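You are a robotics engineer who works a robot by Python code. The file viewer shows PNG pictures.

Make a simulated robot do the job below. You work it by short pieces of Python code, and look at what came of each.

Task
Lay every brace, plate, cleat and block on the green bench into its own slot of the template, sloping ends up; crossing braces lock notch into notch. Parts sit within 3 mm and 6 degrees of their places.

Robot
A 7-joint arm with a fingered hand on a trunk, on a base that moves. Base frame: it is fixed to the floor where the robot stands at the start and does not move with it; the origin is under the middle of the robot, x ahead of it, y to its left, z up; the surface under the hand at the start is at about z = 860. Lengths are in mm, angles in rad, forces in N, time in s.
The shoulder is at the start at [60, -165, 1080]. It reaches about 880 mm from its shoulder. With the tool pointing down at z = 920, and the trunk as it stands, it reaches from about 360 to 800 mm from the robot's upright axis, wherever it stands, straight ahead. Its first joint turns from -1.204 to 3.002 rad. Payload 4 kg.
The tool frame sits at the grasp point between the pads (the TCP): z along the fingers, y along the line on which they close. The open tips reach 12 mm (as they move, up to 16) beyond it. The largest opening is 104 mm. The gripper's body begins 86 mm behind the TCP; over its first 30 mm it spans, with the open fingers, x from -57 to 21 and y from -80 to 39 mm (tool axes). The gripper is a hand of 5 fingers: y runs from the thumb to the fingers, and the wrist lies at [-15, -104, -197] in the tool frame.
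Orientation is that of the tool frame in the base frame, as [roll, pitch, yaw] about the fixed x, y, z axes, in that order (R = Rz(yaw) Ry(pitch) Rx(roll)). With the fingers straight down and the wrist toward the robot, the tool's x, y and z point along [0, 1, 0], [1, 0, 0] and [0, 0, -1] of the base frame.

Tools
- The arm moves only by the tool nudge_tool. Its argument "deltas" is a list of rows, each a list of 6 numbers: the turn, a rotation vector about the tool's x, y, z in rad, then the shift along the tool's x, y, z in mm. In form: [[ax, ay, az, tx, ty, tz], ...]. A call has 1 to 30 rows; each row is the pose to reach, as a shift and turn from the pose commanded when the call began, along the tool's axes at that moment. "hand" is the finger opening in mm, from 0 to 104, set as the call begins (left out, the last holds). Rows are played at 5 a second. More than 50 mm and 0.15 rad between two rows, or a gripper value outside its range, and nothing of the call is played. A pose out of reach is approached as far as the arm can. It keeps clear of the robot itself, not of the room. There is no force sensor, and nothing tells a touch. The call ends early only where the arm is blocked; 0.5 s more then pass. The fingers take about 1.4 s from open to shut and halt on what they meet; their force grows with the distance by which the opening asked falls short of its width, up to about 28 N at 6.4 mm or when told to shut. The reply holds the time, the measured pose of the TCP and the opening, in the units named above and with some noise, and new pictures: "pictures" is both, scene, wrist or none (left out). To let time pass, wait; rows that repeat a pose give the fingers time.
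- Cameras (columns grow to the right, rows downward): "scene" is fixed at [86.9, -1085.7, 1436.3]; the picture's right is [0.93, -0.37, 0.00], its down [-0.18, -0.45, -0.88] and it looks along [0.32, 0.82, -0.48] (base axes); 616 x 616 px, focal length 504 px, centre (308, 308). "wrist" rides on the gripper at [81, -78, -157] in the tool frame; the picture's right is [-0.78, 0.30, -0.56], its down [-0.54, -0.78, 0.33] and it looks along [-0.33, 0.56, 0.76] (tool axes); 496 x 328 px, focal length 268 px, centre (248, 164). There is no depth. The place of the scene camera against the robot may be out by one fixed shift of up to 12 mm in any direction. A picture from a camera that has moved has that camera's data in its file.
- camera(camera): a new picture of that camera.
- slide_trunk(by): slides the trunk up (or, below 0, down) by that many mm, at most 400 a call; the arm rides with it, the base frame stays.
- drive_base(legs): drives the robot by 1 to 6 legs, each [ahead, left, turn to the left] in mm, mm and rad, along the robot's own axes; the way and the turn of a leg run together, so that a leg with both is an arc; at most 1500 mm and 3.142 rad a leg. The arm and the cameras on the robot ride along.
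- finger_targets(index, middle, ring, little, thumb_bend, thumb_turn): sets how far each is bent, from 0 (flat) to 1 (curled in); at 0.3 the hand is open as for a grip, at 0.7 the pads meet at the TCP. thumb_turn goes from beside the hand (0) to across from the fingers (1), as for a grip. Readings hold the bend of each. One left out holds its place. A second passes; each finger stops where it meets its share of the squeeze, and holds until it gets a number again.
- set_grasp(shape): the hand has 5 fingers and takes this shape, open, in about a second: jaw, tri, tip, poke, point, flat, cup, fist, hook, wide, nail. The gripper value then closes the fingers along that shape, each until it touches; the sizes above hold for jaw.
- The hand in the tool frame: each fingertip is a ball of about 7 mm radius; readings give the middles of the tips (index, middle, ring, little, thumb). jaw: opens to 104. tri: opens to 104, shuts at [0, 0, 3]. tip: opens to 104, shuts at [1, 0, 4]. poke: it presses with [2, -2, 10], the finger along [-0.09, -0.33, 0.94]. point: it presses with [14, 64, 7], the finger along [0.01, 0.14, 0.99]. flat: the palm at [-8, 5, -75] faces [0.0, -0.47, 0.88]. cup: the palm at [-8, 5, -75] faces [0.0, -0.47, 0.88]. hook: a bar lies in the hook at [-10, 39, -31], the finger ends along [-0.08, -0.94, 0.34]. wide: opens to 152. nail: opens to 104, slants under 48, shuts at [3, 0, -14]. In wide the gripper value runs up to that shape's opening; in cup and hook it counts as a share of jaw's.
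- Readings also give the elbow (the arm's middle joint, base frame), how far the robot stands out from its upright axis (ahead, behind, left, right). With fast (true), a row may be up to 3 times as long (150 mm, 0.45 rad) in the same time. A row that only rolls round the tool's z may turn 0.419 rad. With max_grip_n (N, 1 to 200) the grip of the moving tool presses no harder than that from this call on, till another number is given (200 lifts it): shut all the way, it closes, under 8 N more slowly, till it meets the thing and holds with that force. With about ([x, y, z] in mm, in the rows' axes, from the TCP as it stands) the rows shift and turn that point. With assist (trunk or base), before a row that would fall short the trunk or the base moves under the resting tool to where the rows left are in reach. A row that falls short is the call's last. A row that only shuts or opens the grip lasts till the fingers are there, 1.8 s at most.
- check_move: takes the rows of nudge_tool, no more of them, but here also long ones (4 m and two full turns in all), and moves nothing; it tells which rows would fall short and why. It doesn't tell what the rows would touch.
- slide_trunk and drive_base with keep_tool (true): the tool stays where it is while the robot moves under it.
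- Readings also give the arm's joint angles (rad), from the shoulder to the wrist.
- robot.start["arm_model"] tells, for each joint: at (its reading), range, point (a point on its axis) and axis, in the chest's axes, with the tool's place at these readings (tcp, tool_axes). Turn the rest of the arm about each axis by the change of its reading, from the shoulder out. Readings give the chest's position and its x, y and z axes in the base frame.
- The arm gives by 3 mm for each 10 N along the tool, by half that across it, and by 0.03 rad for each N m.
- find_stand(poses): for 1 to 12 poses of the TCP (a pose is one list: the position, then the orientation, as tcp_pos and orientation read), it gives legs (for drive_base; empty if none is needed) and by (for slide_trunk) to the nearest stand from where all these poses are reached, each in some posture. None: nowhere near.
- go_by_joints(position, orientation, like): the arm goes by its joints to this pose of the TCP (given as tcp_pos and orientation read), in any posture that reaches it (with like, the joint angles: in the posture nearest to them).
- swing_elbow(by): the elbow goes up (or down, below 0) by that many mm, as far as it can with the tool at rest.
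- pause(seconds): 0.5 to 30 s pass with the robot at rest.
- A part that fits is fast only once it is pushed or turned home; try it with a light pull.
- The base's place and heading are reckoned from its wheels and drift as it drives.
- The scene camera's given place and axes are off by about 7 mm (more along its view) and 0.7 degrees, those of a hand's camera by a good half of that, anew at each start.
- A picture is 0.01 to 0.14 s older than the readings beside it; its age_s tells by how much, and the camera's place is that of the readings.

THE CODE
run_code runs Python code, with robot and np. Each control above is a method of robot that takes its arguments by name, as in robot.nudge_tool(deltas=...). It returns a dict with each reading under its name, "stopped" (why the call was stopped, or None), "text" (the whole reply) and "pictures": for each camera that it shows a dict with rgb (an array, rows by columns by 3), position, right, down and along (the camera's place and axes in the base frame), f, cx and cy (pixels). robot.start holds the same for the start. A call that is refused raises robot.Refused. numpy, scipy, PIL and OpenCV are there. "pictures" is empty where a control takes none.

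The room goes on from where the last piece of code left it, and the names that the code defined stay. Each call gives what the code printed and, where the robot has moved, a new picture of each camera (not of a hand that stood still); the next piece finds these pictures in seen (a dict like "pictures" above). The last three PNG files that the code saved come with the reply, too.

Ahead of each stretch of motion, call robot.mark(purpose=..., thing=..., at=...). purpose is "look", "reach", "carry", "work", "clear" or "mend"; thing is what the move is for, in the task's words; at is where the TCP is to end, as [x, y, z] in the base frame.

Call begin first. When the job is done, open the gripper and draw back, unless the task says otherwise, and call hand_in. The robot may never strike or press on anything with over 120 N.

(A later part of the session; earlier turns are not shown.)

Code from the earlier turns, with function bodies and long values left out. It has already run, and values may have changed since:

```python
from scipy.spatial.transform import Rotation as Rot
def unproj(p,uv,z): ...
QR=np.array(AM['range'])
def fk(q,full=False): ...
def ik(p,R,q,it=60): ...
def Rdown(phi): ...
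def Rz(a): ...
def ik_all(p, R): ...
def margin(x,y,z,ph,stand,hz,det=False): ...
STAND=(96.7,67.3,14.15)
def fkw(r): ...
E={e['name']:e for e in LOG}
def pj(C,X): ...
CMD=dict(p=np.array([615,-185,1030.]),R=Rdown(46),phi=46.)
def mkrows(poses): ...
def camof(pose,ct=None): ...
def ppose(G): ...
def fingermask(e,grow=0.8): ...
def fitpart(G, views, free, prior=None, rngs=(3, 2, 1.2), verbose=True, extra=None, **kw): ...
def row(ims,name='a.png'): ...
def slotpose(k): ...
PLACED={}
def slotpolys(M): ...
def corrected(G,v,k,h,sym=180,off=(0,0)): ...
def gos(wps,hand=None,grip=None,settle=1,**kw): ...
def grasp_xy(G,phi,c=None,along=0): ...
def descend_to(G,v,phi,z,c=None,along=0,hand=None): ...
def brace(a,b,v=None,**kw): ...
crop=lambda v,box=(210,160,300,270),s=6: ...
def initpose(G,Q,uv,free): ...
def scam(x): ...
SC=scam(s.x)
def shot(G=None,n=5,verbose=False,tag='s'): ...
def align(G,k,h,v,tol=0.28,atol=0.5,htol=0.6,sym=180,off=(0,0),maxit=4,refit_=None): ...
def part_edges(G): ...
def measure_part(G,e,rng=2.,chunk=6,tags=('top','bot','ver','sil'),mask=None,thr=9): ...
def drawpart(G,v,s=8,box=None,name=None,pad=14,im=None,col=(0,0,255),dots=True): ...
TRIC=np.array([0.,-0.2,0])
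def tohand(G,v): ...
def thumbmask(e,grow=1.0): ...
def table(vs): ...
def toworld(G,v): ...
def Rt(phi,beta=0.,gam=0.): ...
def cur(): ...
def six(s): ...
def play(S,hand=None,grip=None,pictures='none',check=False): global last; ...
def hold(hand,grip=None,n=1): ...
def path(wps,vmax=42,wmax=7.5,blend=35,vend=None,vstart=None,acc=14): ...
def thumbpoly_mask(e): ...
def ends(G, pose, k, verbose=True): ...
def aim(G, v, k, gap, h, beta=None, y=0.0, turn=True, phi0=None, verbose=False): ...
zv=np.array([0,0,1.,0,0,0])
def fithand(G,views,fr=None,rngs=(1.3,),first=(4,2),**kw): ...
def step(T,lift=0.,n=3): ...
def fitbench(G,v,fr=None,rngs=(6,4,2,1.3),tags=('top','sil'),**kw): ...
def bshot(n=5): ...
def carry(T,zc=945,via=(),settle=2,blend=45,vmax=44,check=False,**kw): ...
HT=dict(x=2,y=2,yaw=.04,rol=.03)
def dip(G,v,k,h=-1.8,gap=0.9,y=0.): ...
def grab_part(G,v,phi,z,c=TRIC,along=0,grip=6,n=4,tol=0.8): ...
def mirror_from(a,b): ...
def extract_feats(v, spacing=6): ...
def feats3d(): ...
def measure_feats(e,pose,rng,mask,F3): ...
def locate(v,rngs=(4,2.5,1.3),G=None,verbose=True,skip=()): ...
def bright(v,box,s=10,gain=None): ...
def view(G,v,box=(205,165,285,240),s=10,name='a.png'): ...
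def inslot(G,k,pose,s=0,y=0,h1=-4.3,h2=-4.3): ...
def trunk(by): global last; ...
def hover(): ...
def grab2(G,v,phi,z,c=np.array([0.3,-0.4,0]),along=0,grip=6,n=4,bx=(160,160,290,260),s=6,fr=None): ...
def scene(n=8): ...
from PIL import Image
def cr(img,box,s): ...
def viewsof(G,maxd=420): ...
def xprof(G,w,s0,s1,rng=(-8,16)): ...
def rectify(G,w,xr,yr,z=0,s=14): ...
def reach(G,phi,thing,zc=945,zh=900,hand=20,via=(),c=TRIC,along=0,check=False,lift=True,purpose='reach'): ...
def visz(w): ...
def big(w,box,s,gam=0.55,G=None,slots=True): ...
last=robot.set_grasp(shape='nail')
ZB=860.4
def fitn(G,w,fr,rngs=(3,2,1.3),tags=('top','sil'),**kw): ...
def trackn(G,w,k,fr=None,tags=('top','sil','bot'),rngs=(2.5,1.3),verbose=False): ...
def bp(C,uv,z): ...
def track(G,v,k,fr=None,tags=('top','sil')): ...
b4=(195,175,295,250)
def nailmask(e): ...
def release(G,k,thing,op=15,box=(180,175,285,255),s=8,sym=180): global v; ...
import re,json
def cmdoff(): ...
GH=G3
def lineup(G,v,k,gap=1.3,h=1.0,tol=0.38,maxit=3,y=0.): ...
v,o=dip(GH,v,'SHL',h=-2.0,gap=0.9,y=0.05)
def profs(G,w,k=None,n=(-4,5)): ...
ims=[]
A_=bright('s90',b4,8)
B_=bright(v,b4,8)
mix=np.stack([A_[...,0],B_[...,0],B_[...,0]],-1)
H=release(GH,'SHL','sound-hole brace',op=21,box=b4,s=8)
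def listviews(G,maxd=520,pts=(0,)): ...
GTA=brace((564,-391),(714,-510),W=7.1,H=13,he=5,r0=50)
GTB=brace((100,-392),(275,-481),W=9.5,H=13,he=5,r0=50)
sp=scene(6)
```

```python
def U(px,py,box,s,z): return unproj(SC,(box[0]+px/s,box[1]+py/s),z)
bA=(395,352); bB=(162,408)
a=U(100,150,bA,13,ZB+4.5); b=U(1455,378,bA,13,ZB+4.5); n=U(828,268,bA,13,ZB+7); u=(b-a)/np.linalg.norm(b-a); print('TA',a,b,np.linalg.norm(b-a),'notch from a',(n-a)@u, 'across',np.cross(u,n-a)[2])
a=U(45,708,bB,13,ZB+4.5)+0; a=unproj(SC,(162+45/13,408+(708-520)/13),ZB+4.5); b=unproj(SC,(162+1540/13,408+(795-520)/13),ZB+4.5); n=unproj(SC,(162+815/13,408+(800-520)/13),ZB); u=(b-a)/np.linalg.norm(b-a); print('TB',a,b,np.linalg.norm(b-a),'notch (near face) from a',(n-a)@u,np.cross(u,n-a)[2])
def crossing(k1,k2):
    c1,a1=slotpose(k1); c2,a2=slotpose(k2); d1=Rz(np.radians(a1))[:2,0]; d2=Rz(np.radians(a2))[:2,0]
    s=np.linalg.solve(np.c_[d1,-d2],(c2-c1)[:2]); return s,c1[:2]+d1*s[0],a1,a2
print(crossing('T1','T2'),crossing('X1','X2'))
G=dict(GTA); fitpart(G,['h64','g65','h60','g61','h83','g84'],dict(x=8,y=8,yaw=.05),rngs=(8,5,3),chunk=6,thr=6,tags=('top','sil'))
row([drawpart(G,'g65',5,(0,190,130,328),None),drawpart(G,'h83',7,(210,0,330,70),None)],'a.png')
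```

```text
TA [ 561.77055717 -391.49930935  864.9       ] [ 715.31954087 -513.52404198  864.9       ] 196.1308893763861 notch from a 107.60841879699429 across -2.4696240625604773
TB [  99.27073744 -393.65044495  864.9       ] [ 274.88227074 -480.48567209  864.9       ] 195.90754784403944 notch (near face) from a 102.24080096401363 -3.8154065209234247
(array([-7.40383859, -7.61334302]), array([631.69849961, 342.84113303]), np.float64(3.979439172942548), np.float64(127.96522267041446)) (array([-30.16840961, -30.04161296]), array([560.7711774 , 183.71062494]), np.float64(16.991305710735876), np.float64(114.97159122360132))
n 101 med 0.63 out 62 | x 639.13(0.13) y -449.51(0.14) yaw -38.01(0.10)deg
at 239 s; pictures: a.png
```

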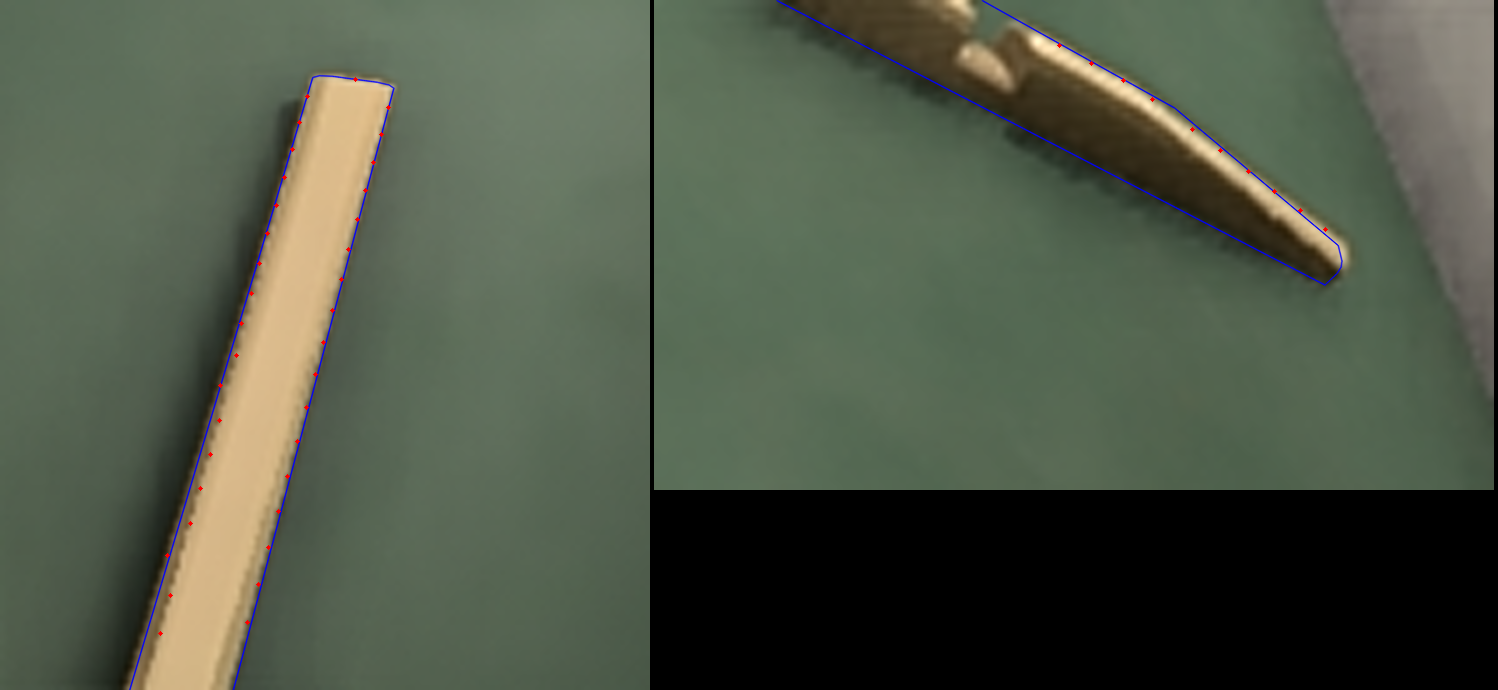

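```python
print(QR); hz=1242
phs=list(range(-180,180,15))
print(' '*8,' '.join('%5d'%p for p in phs))
for nm,(x,y,z) in dict(TA=(639,-450,874),mid=(650,-50,950),T1=(639,343,898),BP=(396,-470,865),BPs=(587,243,880),B1=(377,-521,955),TBs=(661,409,975),B2=(603,-628,955),NB=(477,-4,975),XA=(797,-98,875),X1=(590,193,900),F6=(576,-712,872),FL3=(527,391,898)).items():
    print('%8s'%nm,' '.join('%5.2f'%margin(x,y,z,p,STAND,hz) for p in phs))
for a in [(639,-450,874,52),(639,-450,874,-128),(639,343,898,94),(639,343,898,-86)]:
    r_=margin(*a,STAND,hz,det=True); print(a,r_ if r_==-1 else (np.round(r_[0],2),np.round(r_[1],2),np.round(r_[2]))) if not isinstance(r_,int) else print(a,'none')
```

```text
[[-1.15192  2.96706]
 [-0.40143  2.56563]
 [-2.56563  2.56563]
 [ 0.03491  2.51327]
 [-2.86234  2.86234]
 [-2.00713  2.00713]
 [-3.00197  3.00197]]
          -180  -165  -150  -135  -120  -105   -90   -75   -60   -45   -30   -15     0    15    30    45    60    75    90   105   120   135   150   165
      TA -1.00  0.23  0.58  0.70  0.63  0.57  0.56  0.56  0.57  0.61  0.67  0.70  0.65  0.57  0.51  0.48  0.44 -1.00 -1.00 -1.00 -1.00 -1.00 -1.00 -1.00
     mid  0.32  0.26  0.14  0.01 -0.02  0.08  0.22  0.31  0.40  0.43  0.46  0.42  0.42  0.44  0.48  0.46  0.46  0.47  0.51  0.56  0.56  0.53  0.46  0.36
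      T1 -1.00 -1.00 -1.00 -1.00 -1.00 -1.00 -1.00 -1.00  0.02  0.15  0.26  0.35  0.44  0.52  0.59  0.64  0.66  0.66  0.62  0.55  0.45  0.27 -1.00 -1.00
      BP  0.66  0.66  0.64  0.61  0.58  0.56  0.51  0.49  0.50  0.49  0.47  0.46  0.44  0.38  0.30  0.30  0.35  0.32  0.25  0.24  0.38  0.42  0.51  0.57
     BPs  0.43  0.33  0.27  0.17  0.02 -0.02  0.09  0.17  0.29  0.40  0.45  0.52  0.59  0.68  0.68  0.69  0.74  0.76  0.78  0.78  0.78  0.76  0.66  0.55
      B1  0.67  0.80  0.80  0.74  0.64  0.56  0.52  0.50  0.52  0.57  0.65  0.68  0.57  0.47  0.40  0.31  0.23  0.16  0.06  0.19  0.33  0.39  0.45  0.54
     TBs -1.00 -1.00 -1.00 -1.00 -1.00 -1.00 -1.00 -1.00 -1.00 -1.00 -0.02  0.12  0.23  0.32  0.39  0.44  0.46  0.45  0.40  0.29 -1.00 -1.00 -1.00 -1.00
      B2 -1.00 -1.00 -1.00 -1.00  0.52  0.77  0.90  0.89  0.87  0.84  0.78  0.67  0.43 -1.00 -1.00 -1.00 -1.00 -1.00 -1.00 -1.00 -1.00 -1.00 -1.00 -1.00
      NB  0.51  0.42  0.39  0.37  0.34  0.21  0.08 -0.08  0.01  0.02 -0.05 -0.11 -0.14 -0.13 -0.10 -0.04  0.04  0.13  0.22  0.31  0.38  0.45  0.47  0.54
      XA -1.00 -1.00 -1.00 -1.00 -1.00  0.40  0.50  0.54  0.60  0.74  0.71  0.65  0.61  0.60  0.59  0.62  0.67  0.72  0.39 -1.00 -1.00 -1.00 -1.00 -1.00
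      X1  0.46  0.39  0.34  0.23  0.09 -0.04  0.06  0.14  0.26  0.38  0.45  0.49  0.58  0.56  0.55  0.57  0.63  0.71  0.81  0.87  0.84  0.78  0.66  0.57
      F6 -1.00 -1.00 -1.00 -1.00 -1.00 -1.00 -1.00 -1.00 -1.00 -1.00 -1.00 -1.00 -1.00 -1.00 -1.00 -1.00 -1.00 -1.00 -1.00 -1.00 -1.00 -1.00 -1.00 -1.00
     FL3 -1.00 -1.00 -1.00 -1.00 -1.00 -1.00 -1.00 -0.18 -0.07  0.02  0.11  0.19  0.28  0.36  0.44  0.50  0.55  0.57  0.57  0.53  0.47  0.38  0.27  0.12
(639, -450, 874, 52) (np.float64(0.49), array([ 0.3 ,  1.08,  0.23,  0.7 ,  1.5 , -1.5 , -1.54]), array([ 124., -462., -144.]))
(639, -450, 874, -128) (np.float64(0.67), array([ 1.36,  0.27,  1.86,  1.  , -2.2 , -1.08,  1.44]), array([ 374., -269.,  -73.]))
(639, 343, 898, 94) (np.float64(0.61), array([ 1.3 ,  0.2 , -1.57,  1.11,  1.73, -0.85, -0.64]), array([ 384., -210.,  -90.]))
(639, 343, 898, -86) none
at 239 s; pictures: none, as the robot has not moved
```

```python
def chk(wps,n=29):
    # coarse rows along a path, for check_move
    S=path(wps,blend=45,vmax=30,wmax=5,acc=1000,vstart=30,vend=60); idx=np.unique(np.round(np.linspace(0,len(S)-1,n+1)).astype(int))[1:]; S=S[idx]
    t=robot.check_move(deltas=mkrows([(s[:3],Rt(*s[3:])) for s in S]))['text'].split('fingertips')[0]
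    m=re.search(r'row (\d+)',t); print(t.strip(), np.round(S[int(m.group(1))-1],0) if m else '')
    return 'every row' in t
p=CMD['p']
up=(p[0],p[1],950,156)
chk([up,(600,-200,950,0),(630,-440,950,-128),(630,-440,873,-128)])
chk([up,(600,-200,950,0),(630,-440,950,-128),(630,-440,873,-128),(630,-440,950,-128),(650,-200,950,-20),(640,343,950,94),(640,343,897,94)])
def postures(x,y,z,ph,hz=1242):
    ox,oy,hd=STAND; Rb=Rz(np.radians(hd)); p=Rb.T@(np.array([x-ox,y-oy,z-hz])); R=Rb.T@Rdown(ph); q,_,el,w=ik_all(p,R)
    m=np.minimum(q-QR[:,0],QR[:,1]-q).min(1); return q,el@Rb.T+[ox,oy,hz],m
q,el,m=postures(630,-440,873,-128)
for i in np.where(m>0.15)[0][::6]: print(np.round(q[i],2),np.round(el[i]),round(m[i],2))
```

```text
would fall short: row 29 (row 29: joint 1 at its end (1 is at the shoulder); short by 23.0 mm and 0.0 rad; another posture of the arm reaches the last pose; with assist the robot looks for a place from which the rows are in reach) [ 630. -440.  873. -128.    0.    0.]
would fall short: row 10, 11, 12, 13, 14, 15, 16, 17, 18, 19, 20, 21, 22, 23 (row 10: joint 6, 7 at its end (1 is at the shoulder); short by 16.0 mm and 2.339 rad; another posture of the arm reaches the last pose; with assist the robot looks for a place from which the rows are in reach) [ 606. -246.  950.  -25.    0.    0.]
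[ 0.64  0.43  0.7   1.08 -0.8  -1.82  1.48] [ 419. -177. 1008.] 0.19
[ 0.98  0.22  1.28  1.08 -1.48 -1.45  1.31] [ 483.  -97. 1064.] 0.56
[ 1.37  0.22  1.88  1.08 -2.2  -1.05  1.42] [ 527.  -87. 1172.] 0.63
[ 1.35  1.23 -1.84  1.08  1.27 -1.58  2.41] [ 393. -348. 1209.] 0.43
at 239 s; pictures: scene, wrist
```

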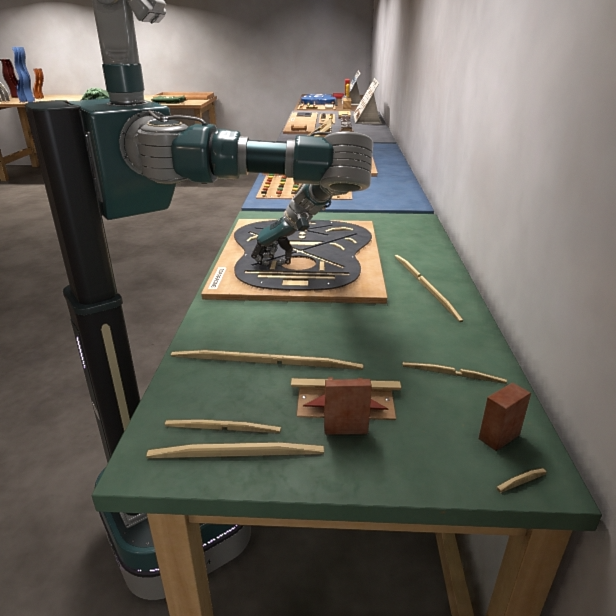

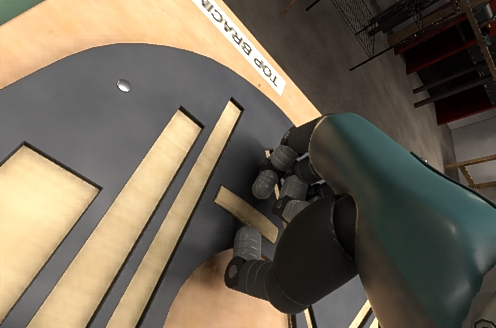

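```python
q0=np.array(last['joint angles']); 
try: print(fkw(q0,STAND,1242))
except Exception as ex: print(ex)
print(fk(q0)); print(robot.start['arm_model']); print(last['tcp_pos'],last['chest position'],last['chest axes'])
```

```text
fkw() takes 1 positional argument but 3 were given
(array([ 335.5, -390.4,   74. ]), array([[-0.0003,  1.    ,  0.0002],
       [ 1.    ,  0.0003, -0.0062],
       [-0.0062,  0.0002, -1.    ]]))
{'at': [0.80913, 2.15199, -0.25639, 1.95582, 2.09108, -1.31685, 0.19094], 'range': [[-1.15192, 2.96706], [-0.40143, 2.56563], [-2.56563, 2.56563], [0.03491, 2.51327], [-2.86234, 2.86234], [-2.00713, 2.00713], [-3.00197, 3.00197]], 'point': [[59.7, -90.9, 0.3], [59.7, -160.9, 0.5], [19.2, -246.0, 39.5], [-59.0, -447.3, 141.5], [33.0, -444.8, 190.7], [231.0, -404.2, 271.3], [264.1, -404.5, 227.4]], 'axis': [[0.0, -1.0, 0.0038], [-0.6899, -0.0027, -0.7239], [-0.3975, -0.8343, 0.382], [-0.4102, 0.5339, 0.7393], [0.91, 0.1863, 0.3704], [0.1518, -0.9811, 0.1203], [0.602, -0.0048, -0.7985]], 'slides': [False, False, False, False, False, False, False], 'tcp': [335.5, -390.4, 74.0], 'tool_axes': [[-0.0003, 1.0, -0.0062], [1.0, 0.0003, 0.0002], [0.0002, -0.0062, -1.0]]}
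[457.1, 118.1, 880.1] [98.5, 69.1, 1241.8] [[0.9697, 0.2442, -0.0023], [-0.2442, 0.9697, 0.0024], [0.0028, -0.0017, 1.0]]
at 239 s; pictures: none, as the robot has not moved
```

```python
def chest(): return np.array(last['chest position']),np.array(last['chest axes']).T
def fkW(q):
    cp,cR=chest(); o=fk(q,full=True); return o
o=fk(q0,full=True); print(type(o),len(o),[np.shape(x) for x in o])
def ikW(p,phi,q,beta=0.):
    cp,cR=chest(); r=ik(cR.T@(np.array(p,float)-cp),cR.T@Rt(phi,beta),np.array(q,float)); return r
print(ikW((458,113,950),156,q0))
print(ikW((630,-440,915),-128,[1.35,1.23,-1.84,1.08,1.27,-1.58,2.41]))
```

```text
<class 'tuple'> 4 [(3,), (3, 3), (7, 3), (7, 3)]
(array([ 1.55248315, -0.35143   , -2.51563   ,  2.03714839,  1.75862104, -1.36526402, -2.95197   ]), False)
(array([ 1.36547168, -0.25064771, -2.39692173,  1.11133301,  0.78661069, -1.52537747,  0.32812714]), True)
at 239 s; pictures: none, as the robot has not moved
```

```python
q0=np.array(robot.start['arm_model']['at']); qc=np.array(last['joint angles'])
cp,cR=chest(); print(cp+cR@fk(qc)[0])
qa,ok=ikW((458,113,945),156,qc); print(qa,ok)
qb,ok=ikW((630,-440,915),-128,[1.35,1.23,-1.84,1.08,1.27,-1.58,2.41]); print(qb,ok)
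def simj(qa,qb,n=13):
    cp,cR=chest()
    for t in np.linspace(0,1,n):
        q=qa+(qb-qa)*t; p,R,P,A=fk(q,full=True); p=cp+cR@p; R=cR@R; P=cp+P@cR.T
        pts=p+np.array([[0,0,12],[0,65,10],[0,-65,10],[82,-75,-153],[-15,-104,-197],[-58,40,-60]])@R.T
        print('%.2f'%t,np.round(p),'phi %.0f tilt %.0f'%(np.degrees(np.arctan2(R[1,1],R[0,1])),np.degrees(np.arccos(-R[2,2]))),'low %.0f'%pts[:,2].min(),'umax %.0f'%(pts@[0.917,-0.399,0]).max(),'cam',np.round(pts[3]),'elbow',np.round(P[3]))
simj(qa,qb)
```

```text
[457.65199241 119.51225796 880.8205132 ]
[ 1.68807438  0.70754092 -2.02719048  1.93284432  2.22575164 -1.07828368 -1.57360306] True
[ 1.43999593  1.29174589 -1.82063276  1.15838722  1.2397171  -1.67722721  2.38921086] True
0.00 [458. 113. 945.] phi 156 tilt nan low 933 umax 479 cam [ 493.    8. 1098.] elbow [ 507. -208. 1264.]
0.08 [489.  81. 938.] phi 138 tilt 12 low 922 umax 511 cam [ 496.    4. 1110.] elbow [ 501. -222. 1258.]
0.17 [515.  48. 933.] phi 120 tilt 23 low 908 umax 543 cam [ 505.    7. 1117.] elbow [ 494. -237. 1252.]
0.25 [537.  14. 929.] phi 101 tilt 33 low 894 umax 574 cam [ 522.   15. 1117.] elbow [ 486. -251. 1247.]
0.33 [557. -20. 925.] phi 80 tilt 41 low 880 umax 605 cam [ 549.   20. 1110.] elbow [ 477. -265. 1242.]
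0.42 [576. -55. 920.] phi 55 tilt 47 low 868 umax 634 cam [ 588.   16. 1095.] elbow [ 467. -278. 1238.]
0.50 [595. -92. 914.] phi 24 tilt 49 low 859 umax 674 cam [ 635.   -2. 1076.] elbow [ 457. -291. 1234.]
0.58 [ 612. -133.  908.] phi -10 tilt 49 low 853 umax 701 cam [ 684.  -40. 1056.] elbow [ 445. -304. 1230.]
0.67 [ 629. -181.  902.] phi -41 tilt 45 low 852 umax 715 cam [ 728.  -97. 1039.] elbow [ 434. -315. 1227.]
0.75 [ 641. -236.  898.] phi -66 tilt 37 low 857 umax 766 cam [ 760. -172. 1030.] elbow [ 421. -327. 1225.]
0.83 [ 647. -299.  897.] phi -87 tilt 27 low 867 umax 814 cam [ 775. -259. 1031.] elbow [ 409. -338. 1224.]
0.92 [ 644. -368.  902.] phi -107 tilt 15 low 883 umax 844 cam [ 768. -349. 1044.] elbow [ 395. -348. 1223.]
1.00 [ 630. -440.  915.] phi -128 tilt nan low 903 umax 851 cam [ 741. -431. 1068.] elbow [ 381. -357. 1223.]
at 239 s; pictures: none, as the robot has not moved
```

```python
for nm,w in dict(
 early=[(458,113,950,150),(560,0,950,0),(620,-250,950,-100),(630,-440,950,-128),(630,-440,873,-128)],
 late=[(458,113,950,156),(560,-200,950,60),(630,-420,950,-30),(630,-440,930,-128),(630,-440,873,-128)],
 lin=[(458,113,950,156),(630,-440,950,-128),(630,-440,873,-128)],
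 out=[(458,113,950,156),(700,-100,950,20),(630,-440,950,-128),(630,-440,873,-128)],
 inn=[(458,113,950,156),(480,-220,950,20),(630,-440,950,-128),(630,-440,873,-128)],
 low=[(458,113,925,156),(560,-170,925,20),(630,-440,915,-128),(630,-440,873,-128)]).items():
    print(nm,end=': '); chk(w)
```

```text
early: would fall short: row 18, 19, 20, 21, 22, 23, 24, 25, 26, 27, 28, 29 (row 18: joint 7 at its end (1 is at the shoulder); short by 6.0 mm and 1.623 rad; another posture of the arm reaches the last pose; with assist the robot looks for a place from which the rows are in reach) [576. -69. 950. -27.   0.   0.]
late: would fall short: row 18, 19, 20, 21, 22, 23, 24, 25, 26, 27, 28, 29 (row 18: joint 6, 7 at its end (1 is at the shoulder); short by 14.0 mm and 3.176 rad; another posture of the arm reaches the last pose; with assist the robot looks for a place from which the rows are in reach) [ 626. -407.  950.  -25.    0.    0.]
lin: would fall short: row 29 (row 29: joint 1 at its end (1 is at the shoulder); short by 23.0 mm and 0.0 rad; another posture of the arm reaches the last pose; with assist the robot looks for a place from which the rows are in reach) [ 630. -440.  873. -128.    0.    0.]
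out: would fall short: row 18, 19, 20, 21, 22, 23, 24, 25, 26, 27, 28, 29 (row 18: joint 6, 7 at its end (1 is at the shoulder); short by 10.0 mm and 2.513 rad; another posture of the arm reaches the last pose; with assist the robot looks for a place from which the rows are in reach) [ 679. -200.  950.  -23.    0.    0.]
inn: would fall short: row 29 (row 29: joint 1 at its end (1 is at the shoulder); short by 23.0 mm and 0.0 rad; another posture of the arm reaches the last pose; with assist the robot looks for a place from which the rows are in reach) [ 630. -440.  873. -128.    0.    0.]
low: would fall short: row 29 (row 29: joint 1 at its end (1 is at the shoulder); short by 18.0 mm and 0.035 rad; another posture of the arm reaches the last pose; with assist the robot looks for a place from which the rows are in reach) [ 630. -440.  873. -128.    0.    0.]
at 239 s; pictures: scene, wrist
```

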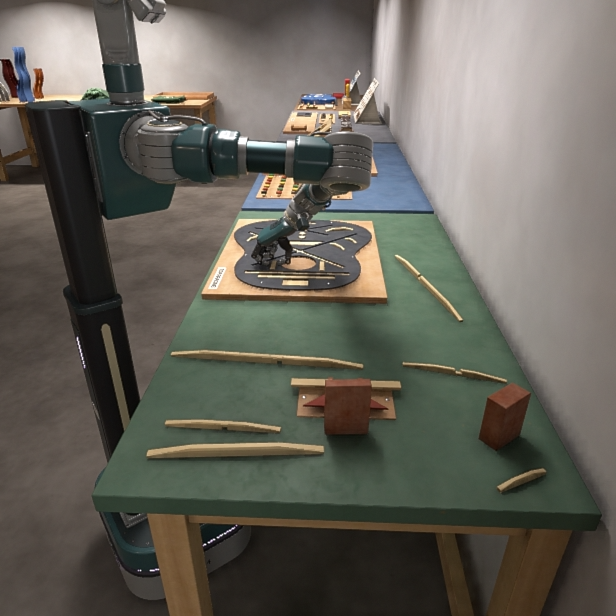

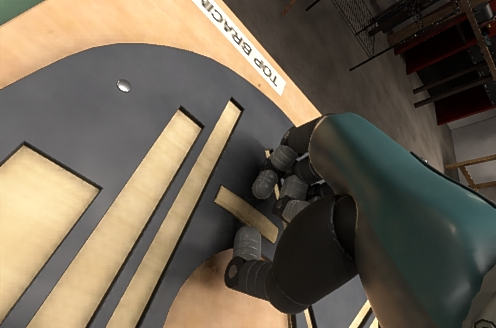

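```python
def mkrows(poses):
    rows=[]; prev=np.zeros(3)
    for p,R in poses:
        w=Rot.from_matrix(CMD['R'].T@R).as_rotvec(); n=np.linalg.norm(w)
        if n>1.5:
            w2=w*(n-2*np.pi)/n
            if np.linalg.norm(w2-prev)<np.linalg.norm(w-prev): w=w2
        prev=w; rows.append([float(x) for x in np.r_[w,CMD['R'].T@(p-CMD['p'])]])
    return rows
def simrows(wps,q=None,every=4):
    q=np.array(last['joint angles']) if q is None else np.array(q); cp,cR=chest(); S=path(wps,blend=45,vmax=25,wmax=4,acc=1000,vstart=25,vend=50)
    for i,s in enumerate(S):
        q,ok=ik(cR.T@(s[:3]-cp),cR.T@Rt(*s[3:]),q.copy())
        if (i%every==0 or i==len(S)-1) or not ok: print(np.round(s[:4]),np.round(q,2),np.round(cp+cR@fk(q,full=True)[2][3]),'' if ok else 'FAIL')
        if not ok: break
    return q
for nm,w in dict(
 early=[(458,113,950,150),(560,0,950,0),(620,-250,950,-100),(630,-440,950,-128),(630,-440,873,-128)],
 late=[(458,113,950,156),(560,-200,950,60),(630,-420,950,-30),(630,-440,930,-128),(630,-440,873,-128)],
 lin=[(458,113,950,156),(630,-440,950,-128),(630,-440,873,-128)],
 out=[(458,113,950,156),(700,-100,950,20),(630,-440,950,-128),(630,-440,873,-128)]).items():
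    print(nm,end=': '); chk(w)
simrows([(458,113,950,156),(630,-440,950,-128),(630,-440,873,-128)],every=6)
```

```text
early: would fall short: row 27, 28, 29 (row 27: joint 6, 7 at its end (1 is at the shoulder); short by 15.0 mm and 1.361 rad; another posture of the arm reaches the last pose; with assist the robot looks for a place from which the rows are in reach) [ 627. -383.  950. -120.    0.    0.]
late: would fall short: row 28, 29 (row 28: the arm is stretched; short by 3.0 mm and 2.461 rad; another posture of the arm reaches the last pose; with assist the robot looks for a place from which the rows are in reach) [ 630. -439.  928. -125.    0.    0.]
lin: would fall short: row 27, 28, 29 (row 27: joint 6, 7 at its end (1 is at the shoulder); short by 7.0 mm and 1.798 rad; another posture of the arm reaches the last pose; with assist the robot looks for a place from which the rows are in reach) [ 624. -420.  950. -118.    0.    0.]
out: would fall short: row 27, 28, 29 (row 27: joint 5 at its end (1 is at the shoulder); short by 10.0 mm and 2.147 rad; another posture of the arm reaches the last pose; with assist the robot looks for a place from which the rows are in reach) [ 635. -416.  950. -118.    0.    0.]
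[458. 116. 905. 157.] [ 1.6   0.72 -2.05  1.92  2.16 -0.98 -1.66] [ 507. -211. 1241.] 
[470.  76. 950. 137.] [ 1.74  0.91 -2.09  2.03  2.19 -0.94 -1.38] [ 472. -269. 1270.] 
[484.  29. 950. 113.] [ 1.82  1.16 -2.18  2.13  2.07 -0.8  -1.11] [ 415. -331. 1268.] 
[498. -17. 950.  89.] [ 1.9   1.4  -2.26  2.21  1.84 -0.71 -0.76] [ 349. -376. 1254.] 
[513. -64. 950.  65.] [ 1.94  1.62 -2.27  2.27  1.53 -0.7  -0.32] [ 283. -401. 1230.] 
[ 527. -110.  950.   42.] [ 1.95  1.78 -2.26  2.31  1.2  -0.75  0.16] [ 234. -409. 1211.] 
[ 542. -156.  950.   18.] [ 1.99  1.86 -2.28  2.33  0.92 -0.87  0.62] [ 207. -410. 1197.] 
[ 556. -203.  950.   -6.] [ 2.05  1.88 -2.32  2.31  0.73 -1.07  1.03] [ 206. -409. 1190.] 
[ 571. -249.  950.  -30.] [ 2.1   1.82 -2.36  2.24  0.66 -1.28  1.4 ] [ 225. -408. 1194.] 
[ 585. -295.  950.  -54.] [ 2.15  1.71 -2.41  2.11  0.72 -1.46  1.73] [ 258. -406. 1211.] 
[ 599. -342.  950.  -78.] [ 2.15  1.58 -2.44  1.91  0.88 -1.57  2.03] [ 296. -398. 1236.] 
[ 614. -388.  950. -101.] [ 2.1   1.43 -2.46  1.63  1.11 -1.61  2.26] [ 336. -382. 1260.] 
[ 628. -434.  945. -125.] [ 1.95  1.26 -2.44  1.25  1.4  -1.6   2.4 ] [ 383. -355. 1271.] 
[ 630. -440.  873. -128.] [ 1.71  1.16 -2.44  1.09  1.53 -1.42  2.44] [ 415. -333. 1247.]
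at 239 s; pictures: scene, wrist
```

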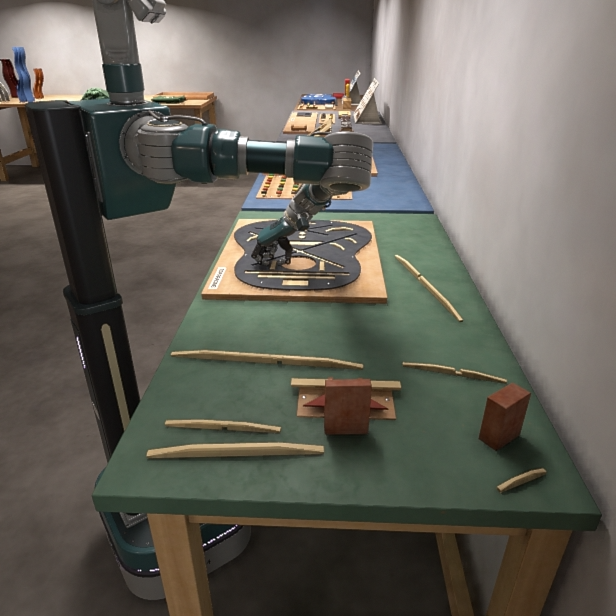

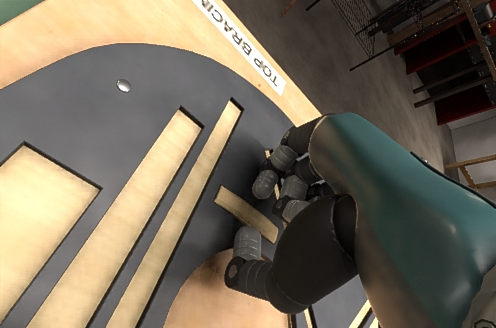

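```python
GTA=G; GTA.pop('_ms',None); GTA.update(x=638.8,y=-451.0,yaw=np.radians(-38.3))
gx,gy=grasp_xy(GTA,-128.3,TRIC,along=-18); print(gx,gy); p=CMD['p']
wp=[(p[0],p[1],935,CMD['phi']),(545,-165,945,15)]
chk(wp)
robot.mark(purpose='reach',thing='small crossing brace',at=[float(gx),float(gy),872.])
gos(wp,blend=35,vmax=48,wmax=8.2,acc=16,vstart=8,vend=20,settle=0)
last=robot.set_grasp(shape='tri'); print(cmdoff())
wp=[(gx,gy,945,-128.3),(gx,gy,898,-128.3)]
chk(wp+[(gx,gy,871,-128.3)]); simrows(wp+[(gx,gy,871,-128.3)],every=8)
```

```text
624.5500695240454 -440.0009327017941
every row is in reach 
t 244.1 tcp [ 543.  -166.6  944.7] phi 15.25 z-ax [-0.001  0.005 -1.   ] open 20.3 stopped None
  q [1.85, 1.834, -2.18, 2.318, 0.873, -0.84, 0.709] elbow [209.9, -411.6, 1213.5] chest [96.4, 66.8, 1243.5]
[-0.85445314 -0.13019089 -0.14      ]
every row is in reach 
[ 547. -173.  945.   11.] [ 1.86  1.83 -2.2   2.31  0.83 -0.86  0.79] [ 212. -413. 1212.] 
[ 565. -233.  945.  -20.] [ 1.93  1.81 -2.24  2.26  0.66 -1.14  1.32] [ 221. -412. 1209.] 
[ 582. -293.  945.  -52.] [ 1.97  1.69 -2.28  2.12  0.71 -1.41  1.75] [ 258. -408. 1221.] 
[ 599. -353.  945.  -83.] [ 1.98  1.54 -2.3   1.85  0.92 -1.57  2.1 ] [ 304. -397. 1241.] 
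[ 617. -413.  945. -114.] [ 1.91  1.37 -2.3   1.45  1.21 -1.64  2.35] [ 354. -375. 1258.] 
[ 625. -440.  871. -128.] [ 1.63  1.19 -2.31  1.1   1.47 -1.46  2.45] [ 406. -341. 1239.]
at 245 s; pictures: scene, wrist
```

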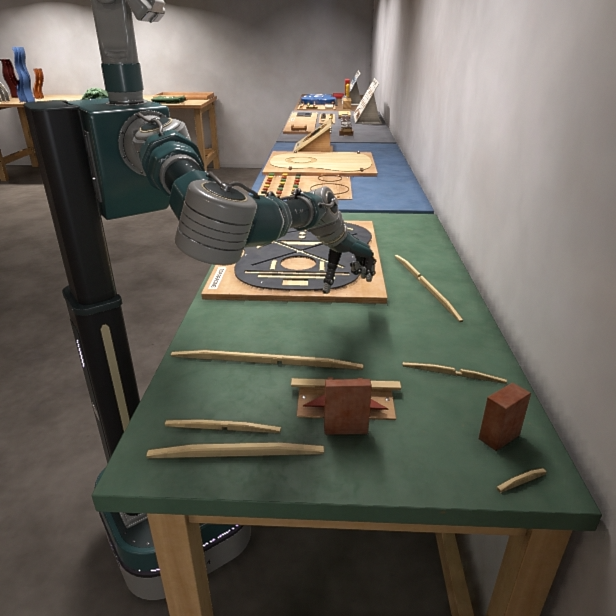

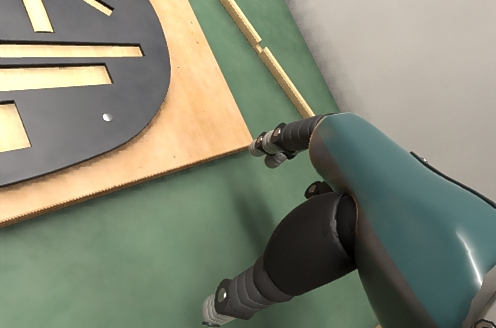

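```python
vm=hover(); C=camof(E[vm]['pose'])
for uv in ((290,3),(320,70),(338,105)): q_=bp(C,uv,ZB); print(np.round(q_),q_@[0.917,-0.399,0])
gos(wp,hand=19,blend=40,vmax=48,wmax=8.2,acc=16,vstart=12); v=hover()
fitpart(GTA,[v],dict(x=6,y=6,yaw=.05),rngs=(6,4,2,1.3),chunk=5,thr=6,tags=('top','sil'),mask=thumbmask(E[v])&fingermask(E[v]))
bl=(60,110,320,290); row([bright(v,bl,3),drawpart(GTA,v,3,bl,None)],'a.png')
```

```text
offset [-1.9 -1.7 -0.2]
[994. -33. 860.] 924.0888509331227
[ 922. -160.  860.] 909.6424236353427
[ 894. -226.  860.] 909.9503668780586
t 250.5 tcp [ 624.5 -441.1  898. ] phi -128.44 z-ax [ 0.006  0.003 -1.   ] open 18.3 stopped None
  q [1.595, 1.276, -2.093, 1.183, 1.333, -1.59, 2.447] elbow [384.4, -356.8, 1234.9] chest [97.9, 67.5, 1242.8]
offset [-1.   0.1 -0.3]
n 33 med 0.22 out 1 | x 639.40(0.10) y -450.09(0.08) yaw -38.57(0.06)deg
at 251 s; pictures: scene, wrist, a.png
```

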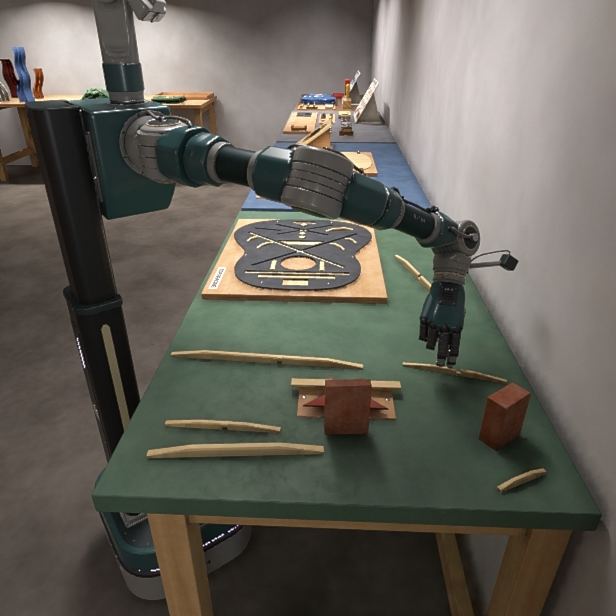

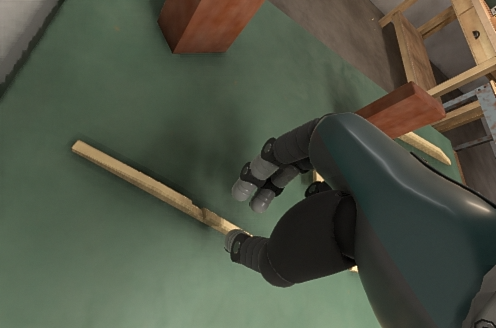

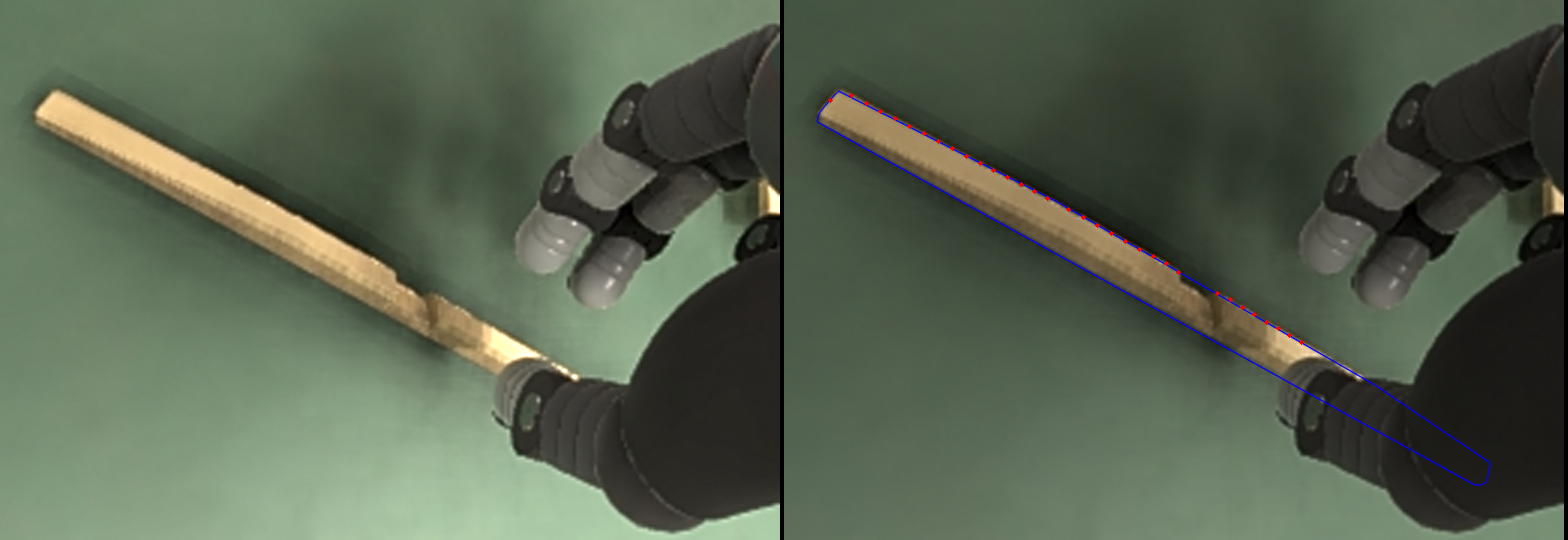

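```python
G=dict(GTA); fitpart(G,['g65'],dict(x=3,y=3,yaw=.02,W=1),rngs=(4,2,1.3),chunk=5,thr=6,tags=('top','sil'))
G=dict(GTA); G['W']=7.1; G['skipx']=(-2,17); print(G.get('skipx'))
m=thumbmask(E[v])&fingermask(E[v])
fitpart(G,[v],dict(x=3,y=3,yaw=.02,H=2,he=1.5,r0=12),rngs=(2,1.3,1.3),chunk=4,thr=5,tags=('top','sil','bot'),mask=m)
Image.fromarray(np.vstack([rectify(G,v,(-30,102),(-8,14),s=12),rectify(G,v,(-30,102),(-12,10),z=6.5,s=12)])).save('b.png')
drawpart(G,v,7,(62,132,245,250),'a.png',im=bright(v,(62,132,245,250),7))
```

```text
n 44 med 0.10 out 1 | x 638.80(0.09) y -449.94(0.08) yaw -38.33(0.05)deg W 6.88(0.03)
(-2, 17)
Traceback (most recent call last):
  File "code179", line 4, in <module>
    fitpart(G,[v],dict(x=3,y=3,yaw=.02,H=2,he=1.5,r0=12),rngs=(2,1.3,1.3),chunk=4,thr=5,tags=('top','sil','bot'),mask=m)
    ~~~~~~~^^^^^^^^^^^^^^^^^^^^^^^^^^^^^^^^^^^^^^^^^^^^^^^^^^^^^^^^^^^^^^^^^^^^^^^^^^^^^^^^^^^^^^^^^^^^^^^^^^^^^^^^^^^^^
TypeError: cannot unpack non-iterable int object
at 251 s; pictures: none, as the robot has not moved
```

```python
G=dict(GTA); G['W']=7.0; G['skipx']=[(-3,18)]
fitpart(G,[v],dict(x=3,y=3,yaw=.02,H=2,he=1.5,r0=12),rngs=(2,1.3,1.3),chunk=4,thr=5,tags=('top','sil','bot'),mask=m)
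Image.fromarray(np.vstack([rectify(G,v,(-30,102),(-8,14),s=12),rectify(G,v,(-30,102),(-12,10),z=6.5,s=12)])).save('b.png')
drawpart(G,v,7,(62,132,245,250),'a.png',im=bright(v,(62,132,245,250),7))
```

```text
n 66 med 0.04 out 0 | x 638.91(0.11) y -450.55(0.09) yaw -38.33(0.07)deg H 11.51(0.21) he 5.48(0.26) r0 55.96(2.29)
at 251 s; pictures: b.png, a.png
```

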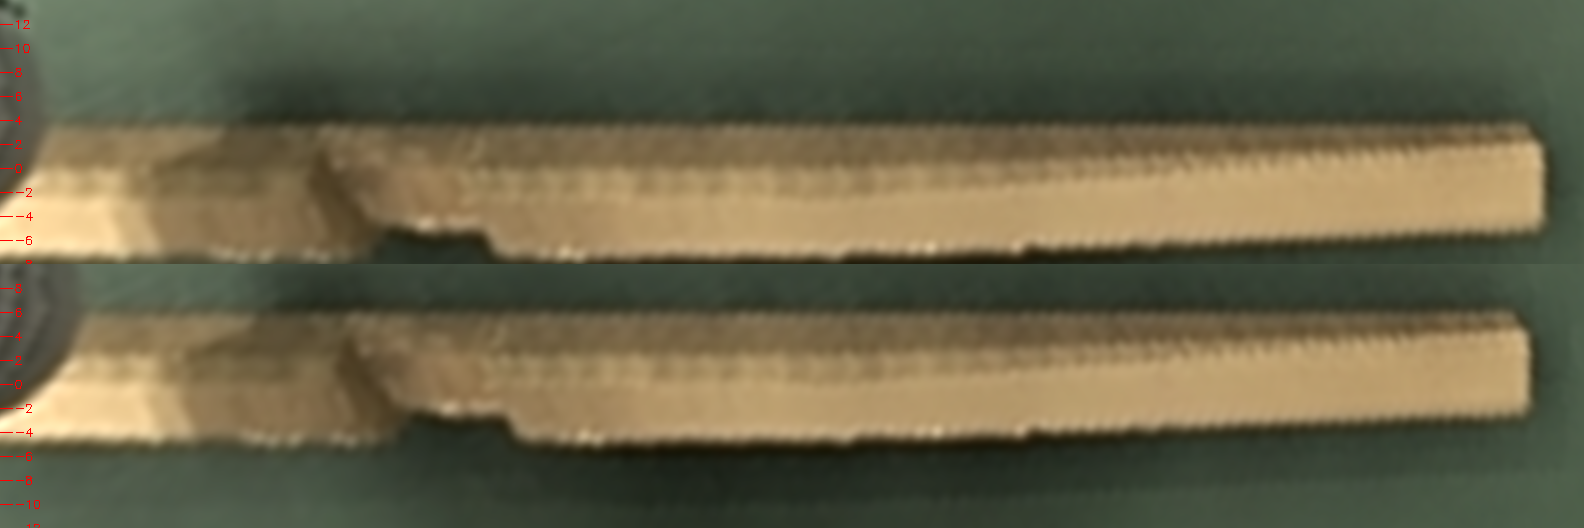

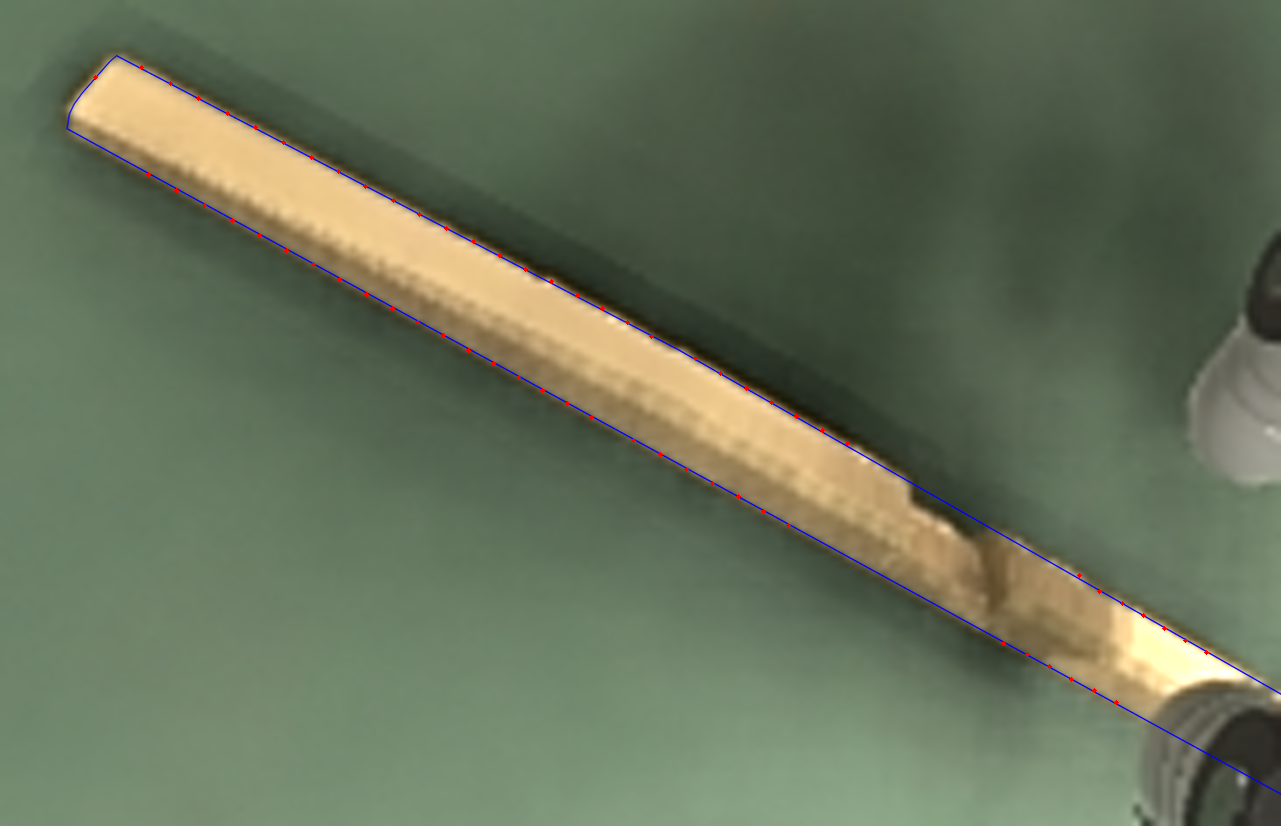

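```python
GTA=G; GTA.pop('_ms',None); GTA['H']=11.7
phi=np.degrees(GTA['yaw'])-90+2
descend_to(GTA,v,phi,871.1,c=np.array([0.,-1.0,0]),along=-18); v1=bshot(); print(E[v1]['pose'][0],CMD['p'])
G1=dict(GTA); fitbench(G1,v1,rngs=(3,2,1.3)); Gt=tohand(G1,v1); print({k:np.round(Gt[k],3) for k in('x','y','z','yaw')})
hold(0,6,n=5); v2=bshot(); print(E[v2]['pose'][0])
GH=tohand(G1,v2); GH['z']=11.3; fithand(GH,[v2],HT); print({k:np.round(GH[k],3) for k in('x','y','z','yaw','pit','rol')})
bl=(60,110,300,260); row([drawpart(G1,v1,3,bl,None,im=bright(v1,bl,3)),drawpart(GH,v2,3,bl,None,im=bright(v2,bl,3))],'a.png')
```

```text
t 251.5 tcp [ 623.7 -439.5  873.5] phi -126.33 z-ax [ 0.001  0.003 -1.   ] open 17.9 stopped None
  q [1.529, 1.251, -2.094, 1.159, 1.339, -1.52, 2.438] elbow [387.6, -351.8, 1229.2] chest [97.9, 67.5, 1242.9]
[ 623.17542836 -439.41591025  872.61917631] [ 625.21260773 -440.30040341  871.1       ]
n 44 med 0.04 out 0 | x 638.16(0.08) y -450.83(0.07) yaw -38.17(0.03)deg
{'x': np.float64(18.845), 'y': np.float64(0.368), 'z': np.float64(12.196), 'yaw': np.float64(-0.032)}
t 253.5 open 2.4 tips [[9.3, 9.1, 3.5], [-8.3, 8.0, 4.6], [-0.4, -9.2, 3.0]]
[ 623.49298007 -439.24805422  872.81475757]
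n 70 med 0.06 out 0 | x 18.44(0.11) y 0.12(0.07) yaw -1.03(0.05)deg rol 1.12(0.41)deg
{'x': np.float64(18.44), 'y': np.float64(0.121), 'z': np.float64(11.3), 'yaw': np.float64(-0.018), 'pit': np.float64(-0.001), 'rol': np.float64(0.02)}
at 254 s; pictures: scene, wrist, a.png
```

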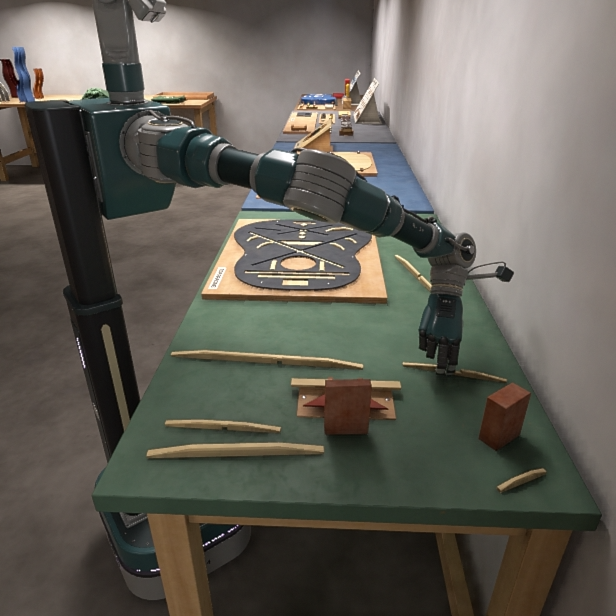

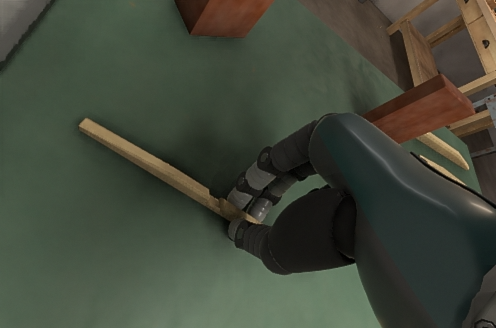

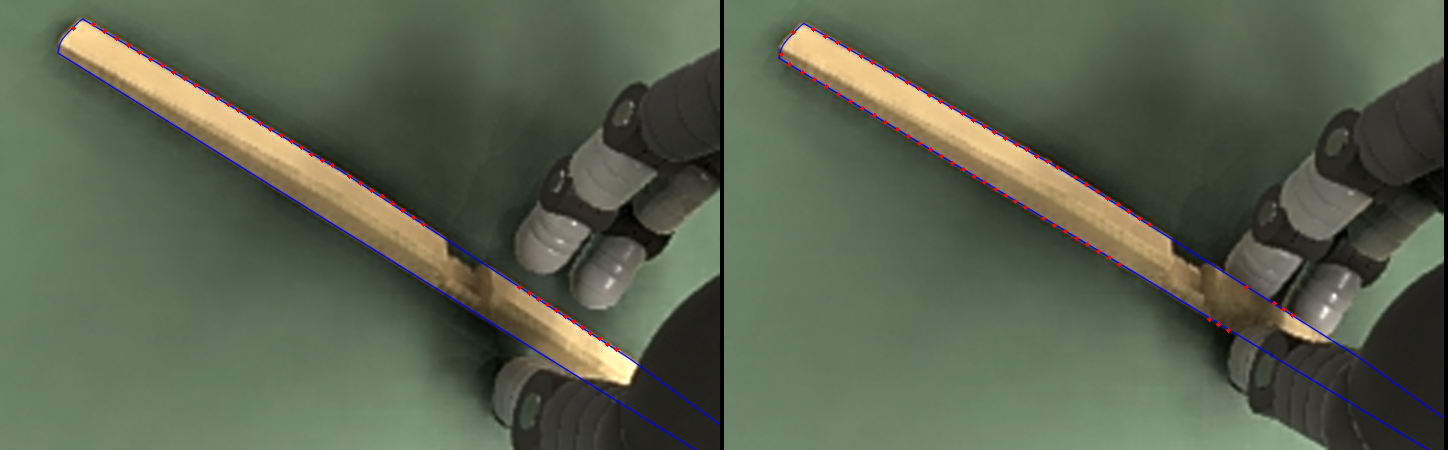

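```python
GH['z']=11.7; fithand(GH,[v2],HT,verbose=False)
robot.mark(purpose='carry',thing='small crossing brace',at=[657.,344.,899.])
T=cur(); play([T+4*zv,T+9*zv,T+13*zv,T+13*zv]); v3=bshot(); print(last['fingertips'],last['opening'],E[v3]['pose'][0]-CMD['p'])
G3=dict(GH); fithand(G3,[v3],HT)
row([drawpart(GH,v2,3,bl,None,im=bright(v2,bl,3)),drawpart(G3,v3,3,bl,None,im=bright(v3,bl,3))],'a.png')
T=aim(G3,None,'T1',2.,5.,2.,phi0=94); print(T); p=CMD['p']
D=T.copy(); D[2]=935
wp=[(p[0],p[1],935,CMD['phi']),(590,-130,940,-10),D,T]
chk(wp); simrows(wp,every=8)
```

```text
[[7.8, 9.4, 3.5], [-8.3, 8.0, 4.6], [-25.4, -4.3, -65.8], [-37.0, -5.6, -71.1], [-0.4, -9.2, 3.0]] 2.6 [-1.52498952  1.92804952  0.99355206]
n 68 med 0.03 out 0 | x 18.33(0.08) y 0.34(0.06) yaw -1.74(0.04)deg rol 1.52(0.37)deg
[658.54328833 344.91393162 906.56755083  95.72251125   2.           0.        ]
every row is in reach 
[ 625. -440.  909. -126.] [ 1.6   1.29 -2.07  1.19  1.3  -1.61  2.41] [ 382. -358. 1236.] 
[ 616. -360.  936.  -96.] [ 1.73  1.43 -2.07  1.69  1.03 -1.63  2.26] [ 339. -382. 1243.] 
[ 606. -275.  938.  -64.] [ 1.74  1.49 -2.09  2.02  0.82 -1.51  2.04] [ 322. -390. 1240.] 
[ 597. -190.  939.  -33.] [ 1.73  1.5  -2.11  2.21  0.67 -1.32  1.76] [ 320. -391. 1239.] 
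[596. -88. 940.  -1.] [ 1.72  1.37 -2.12  2.27  0.64 -1.09  1.47] [ 359. -373. 1245.] 
[617.  54. 938.  31.] [ 1.72  1.   -2.11  2.11  0.76 -0.83  1.19] [ 454. -294. 1261.] 
[637. 197. 937.  63.] [ 1.77  0.58 -2.17  1.76  1.26 -0.47  0.55] [ 519. -170. 1289.] 
[658. 340. 930.  95.] [ 1.49  0.2  -1.82  1.11  2.01 -0.74 -0.72] [ 532.  -38. 1211.] 
[659. 345. 907.  96.] [ 1.44  0.17 -1.81  1.04  2.02 -0.74 -0.79] [ 529.  -28. 1194.]
at 255 s; pictures: scene, wrist, a.png
```

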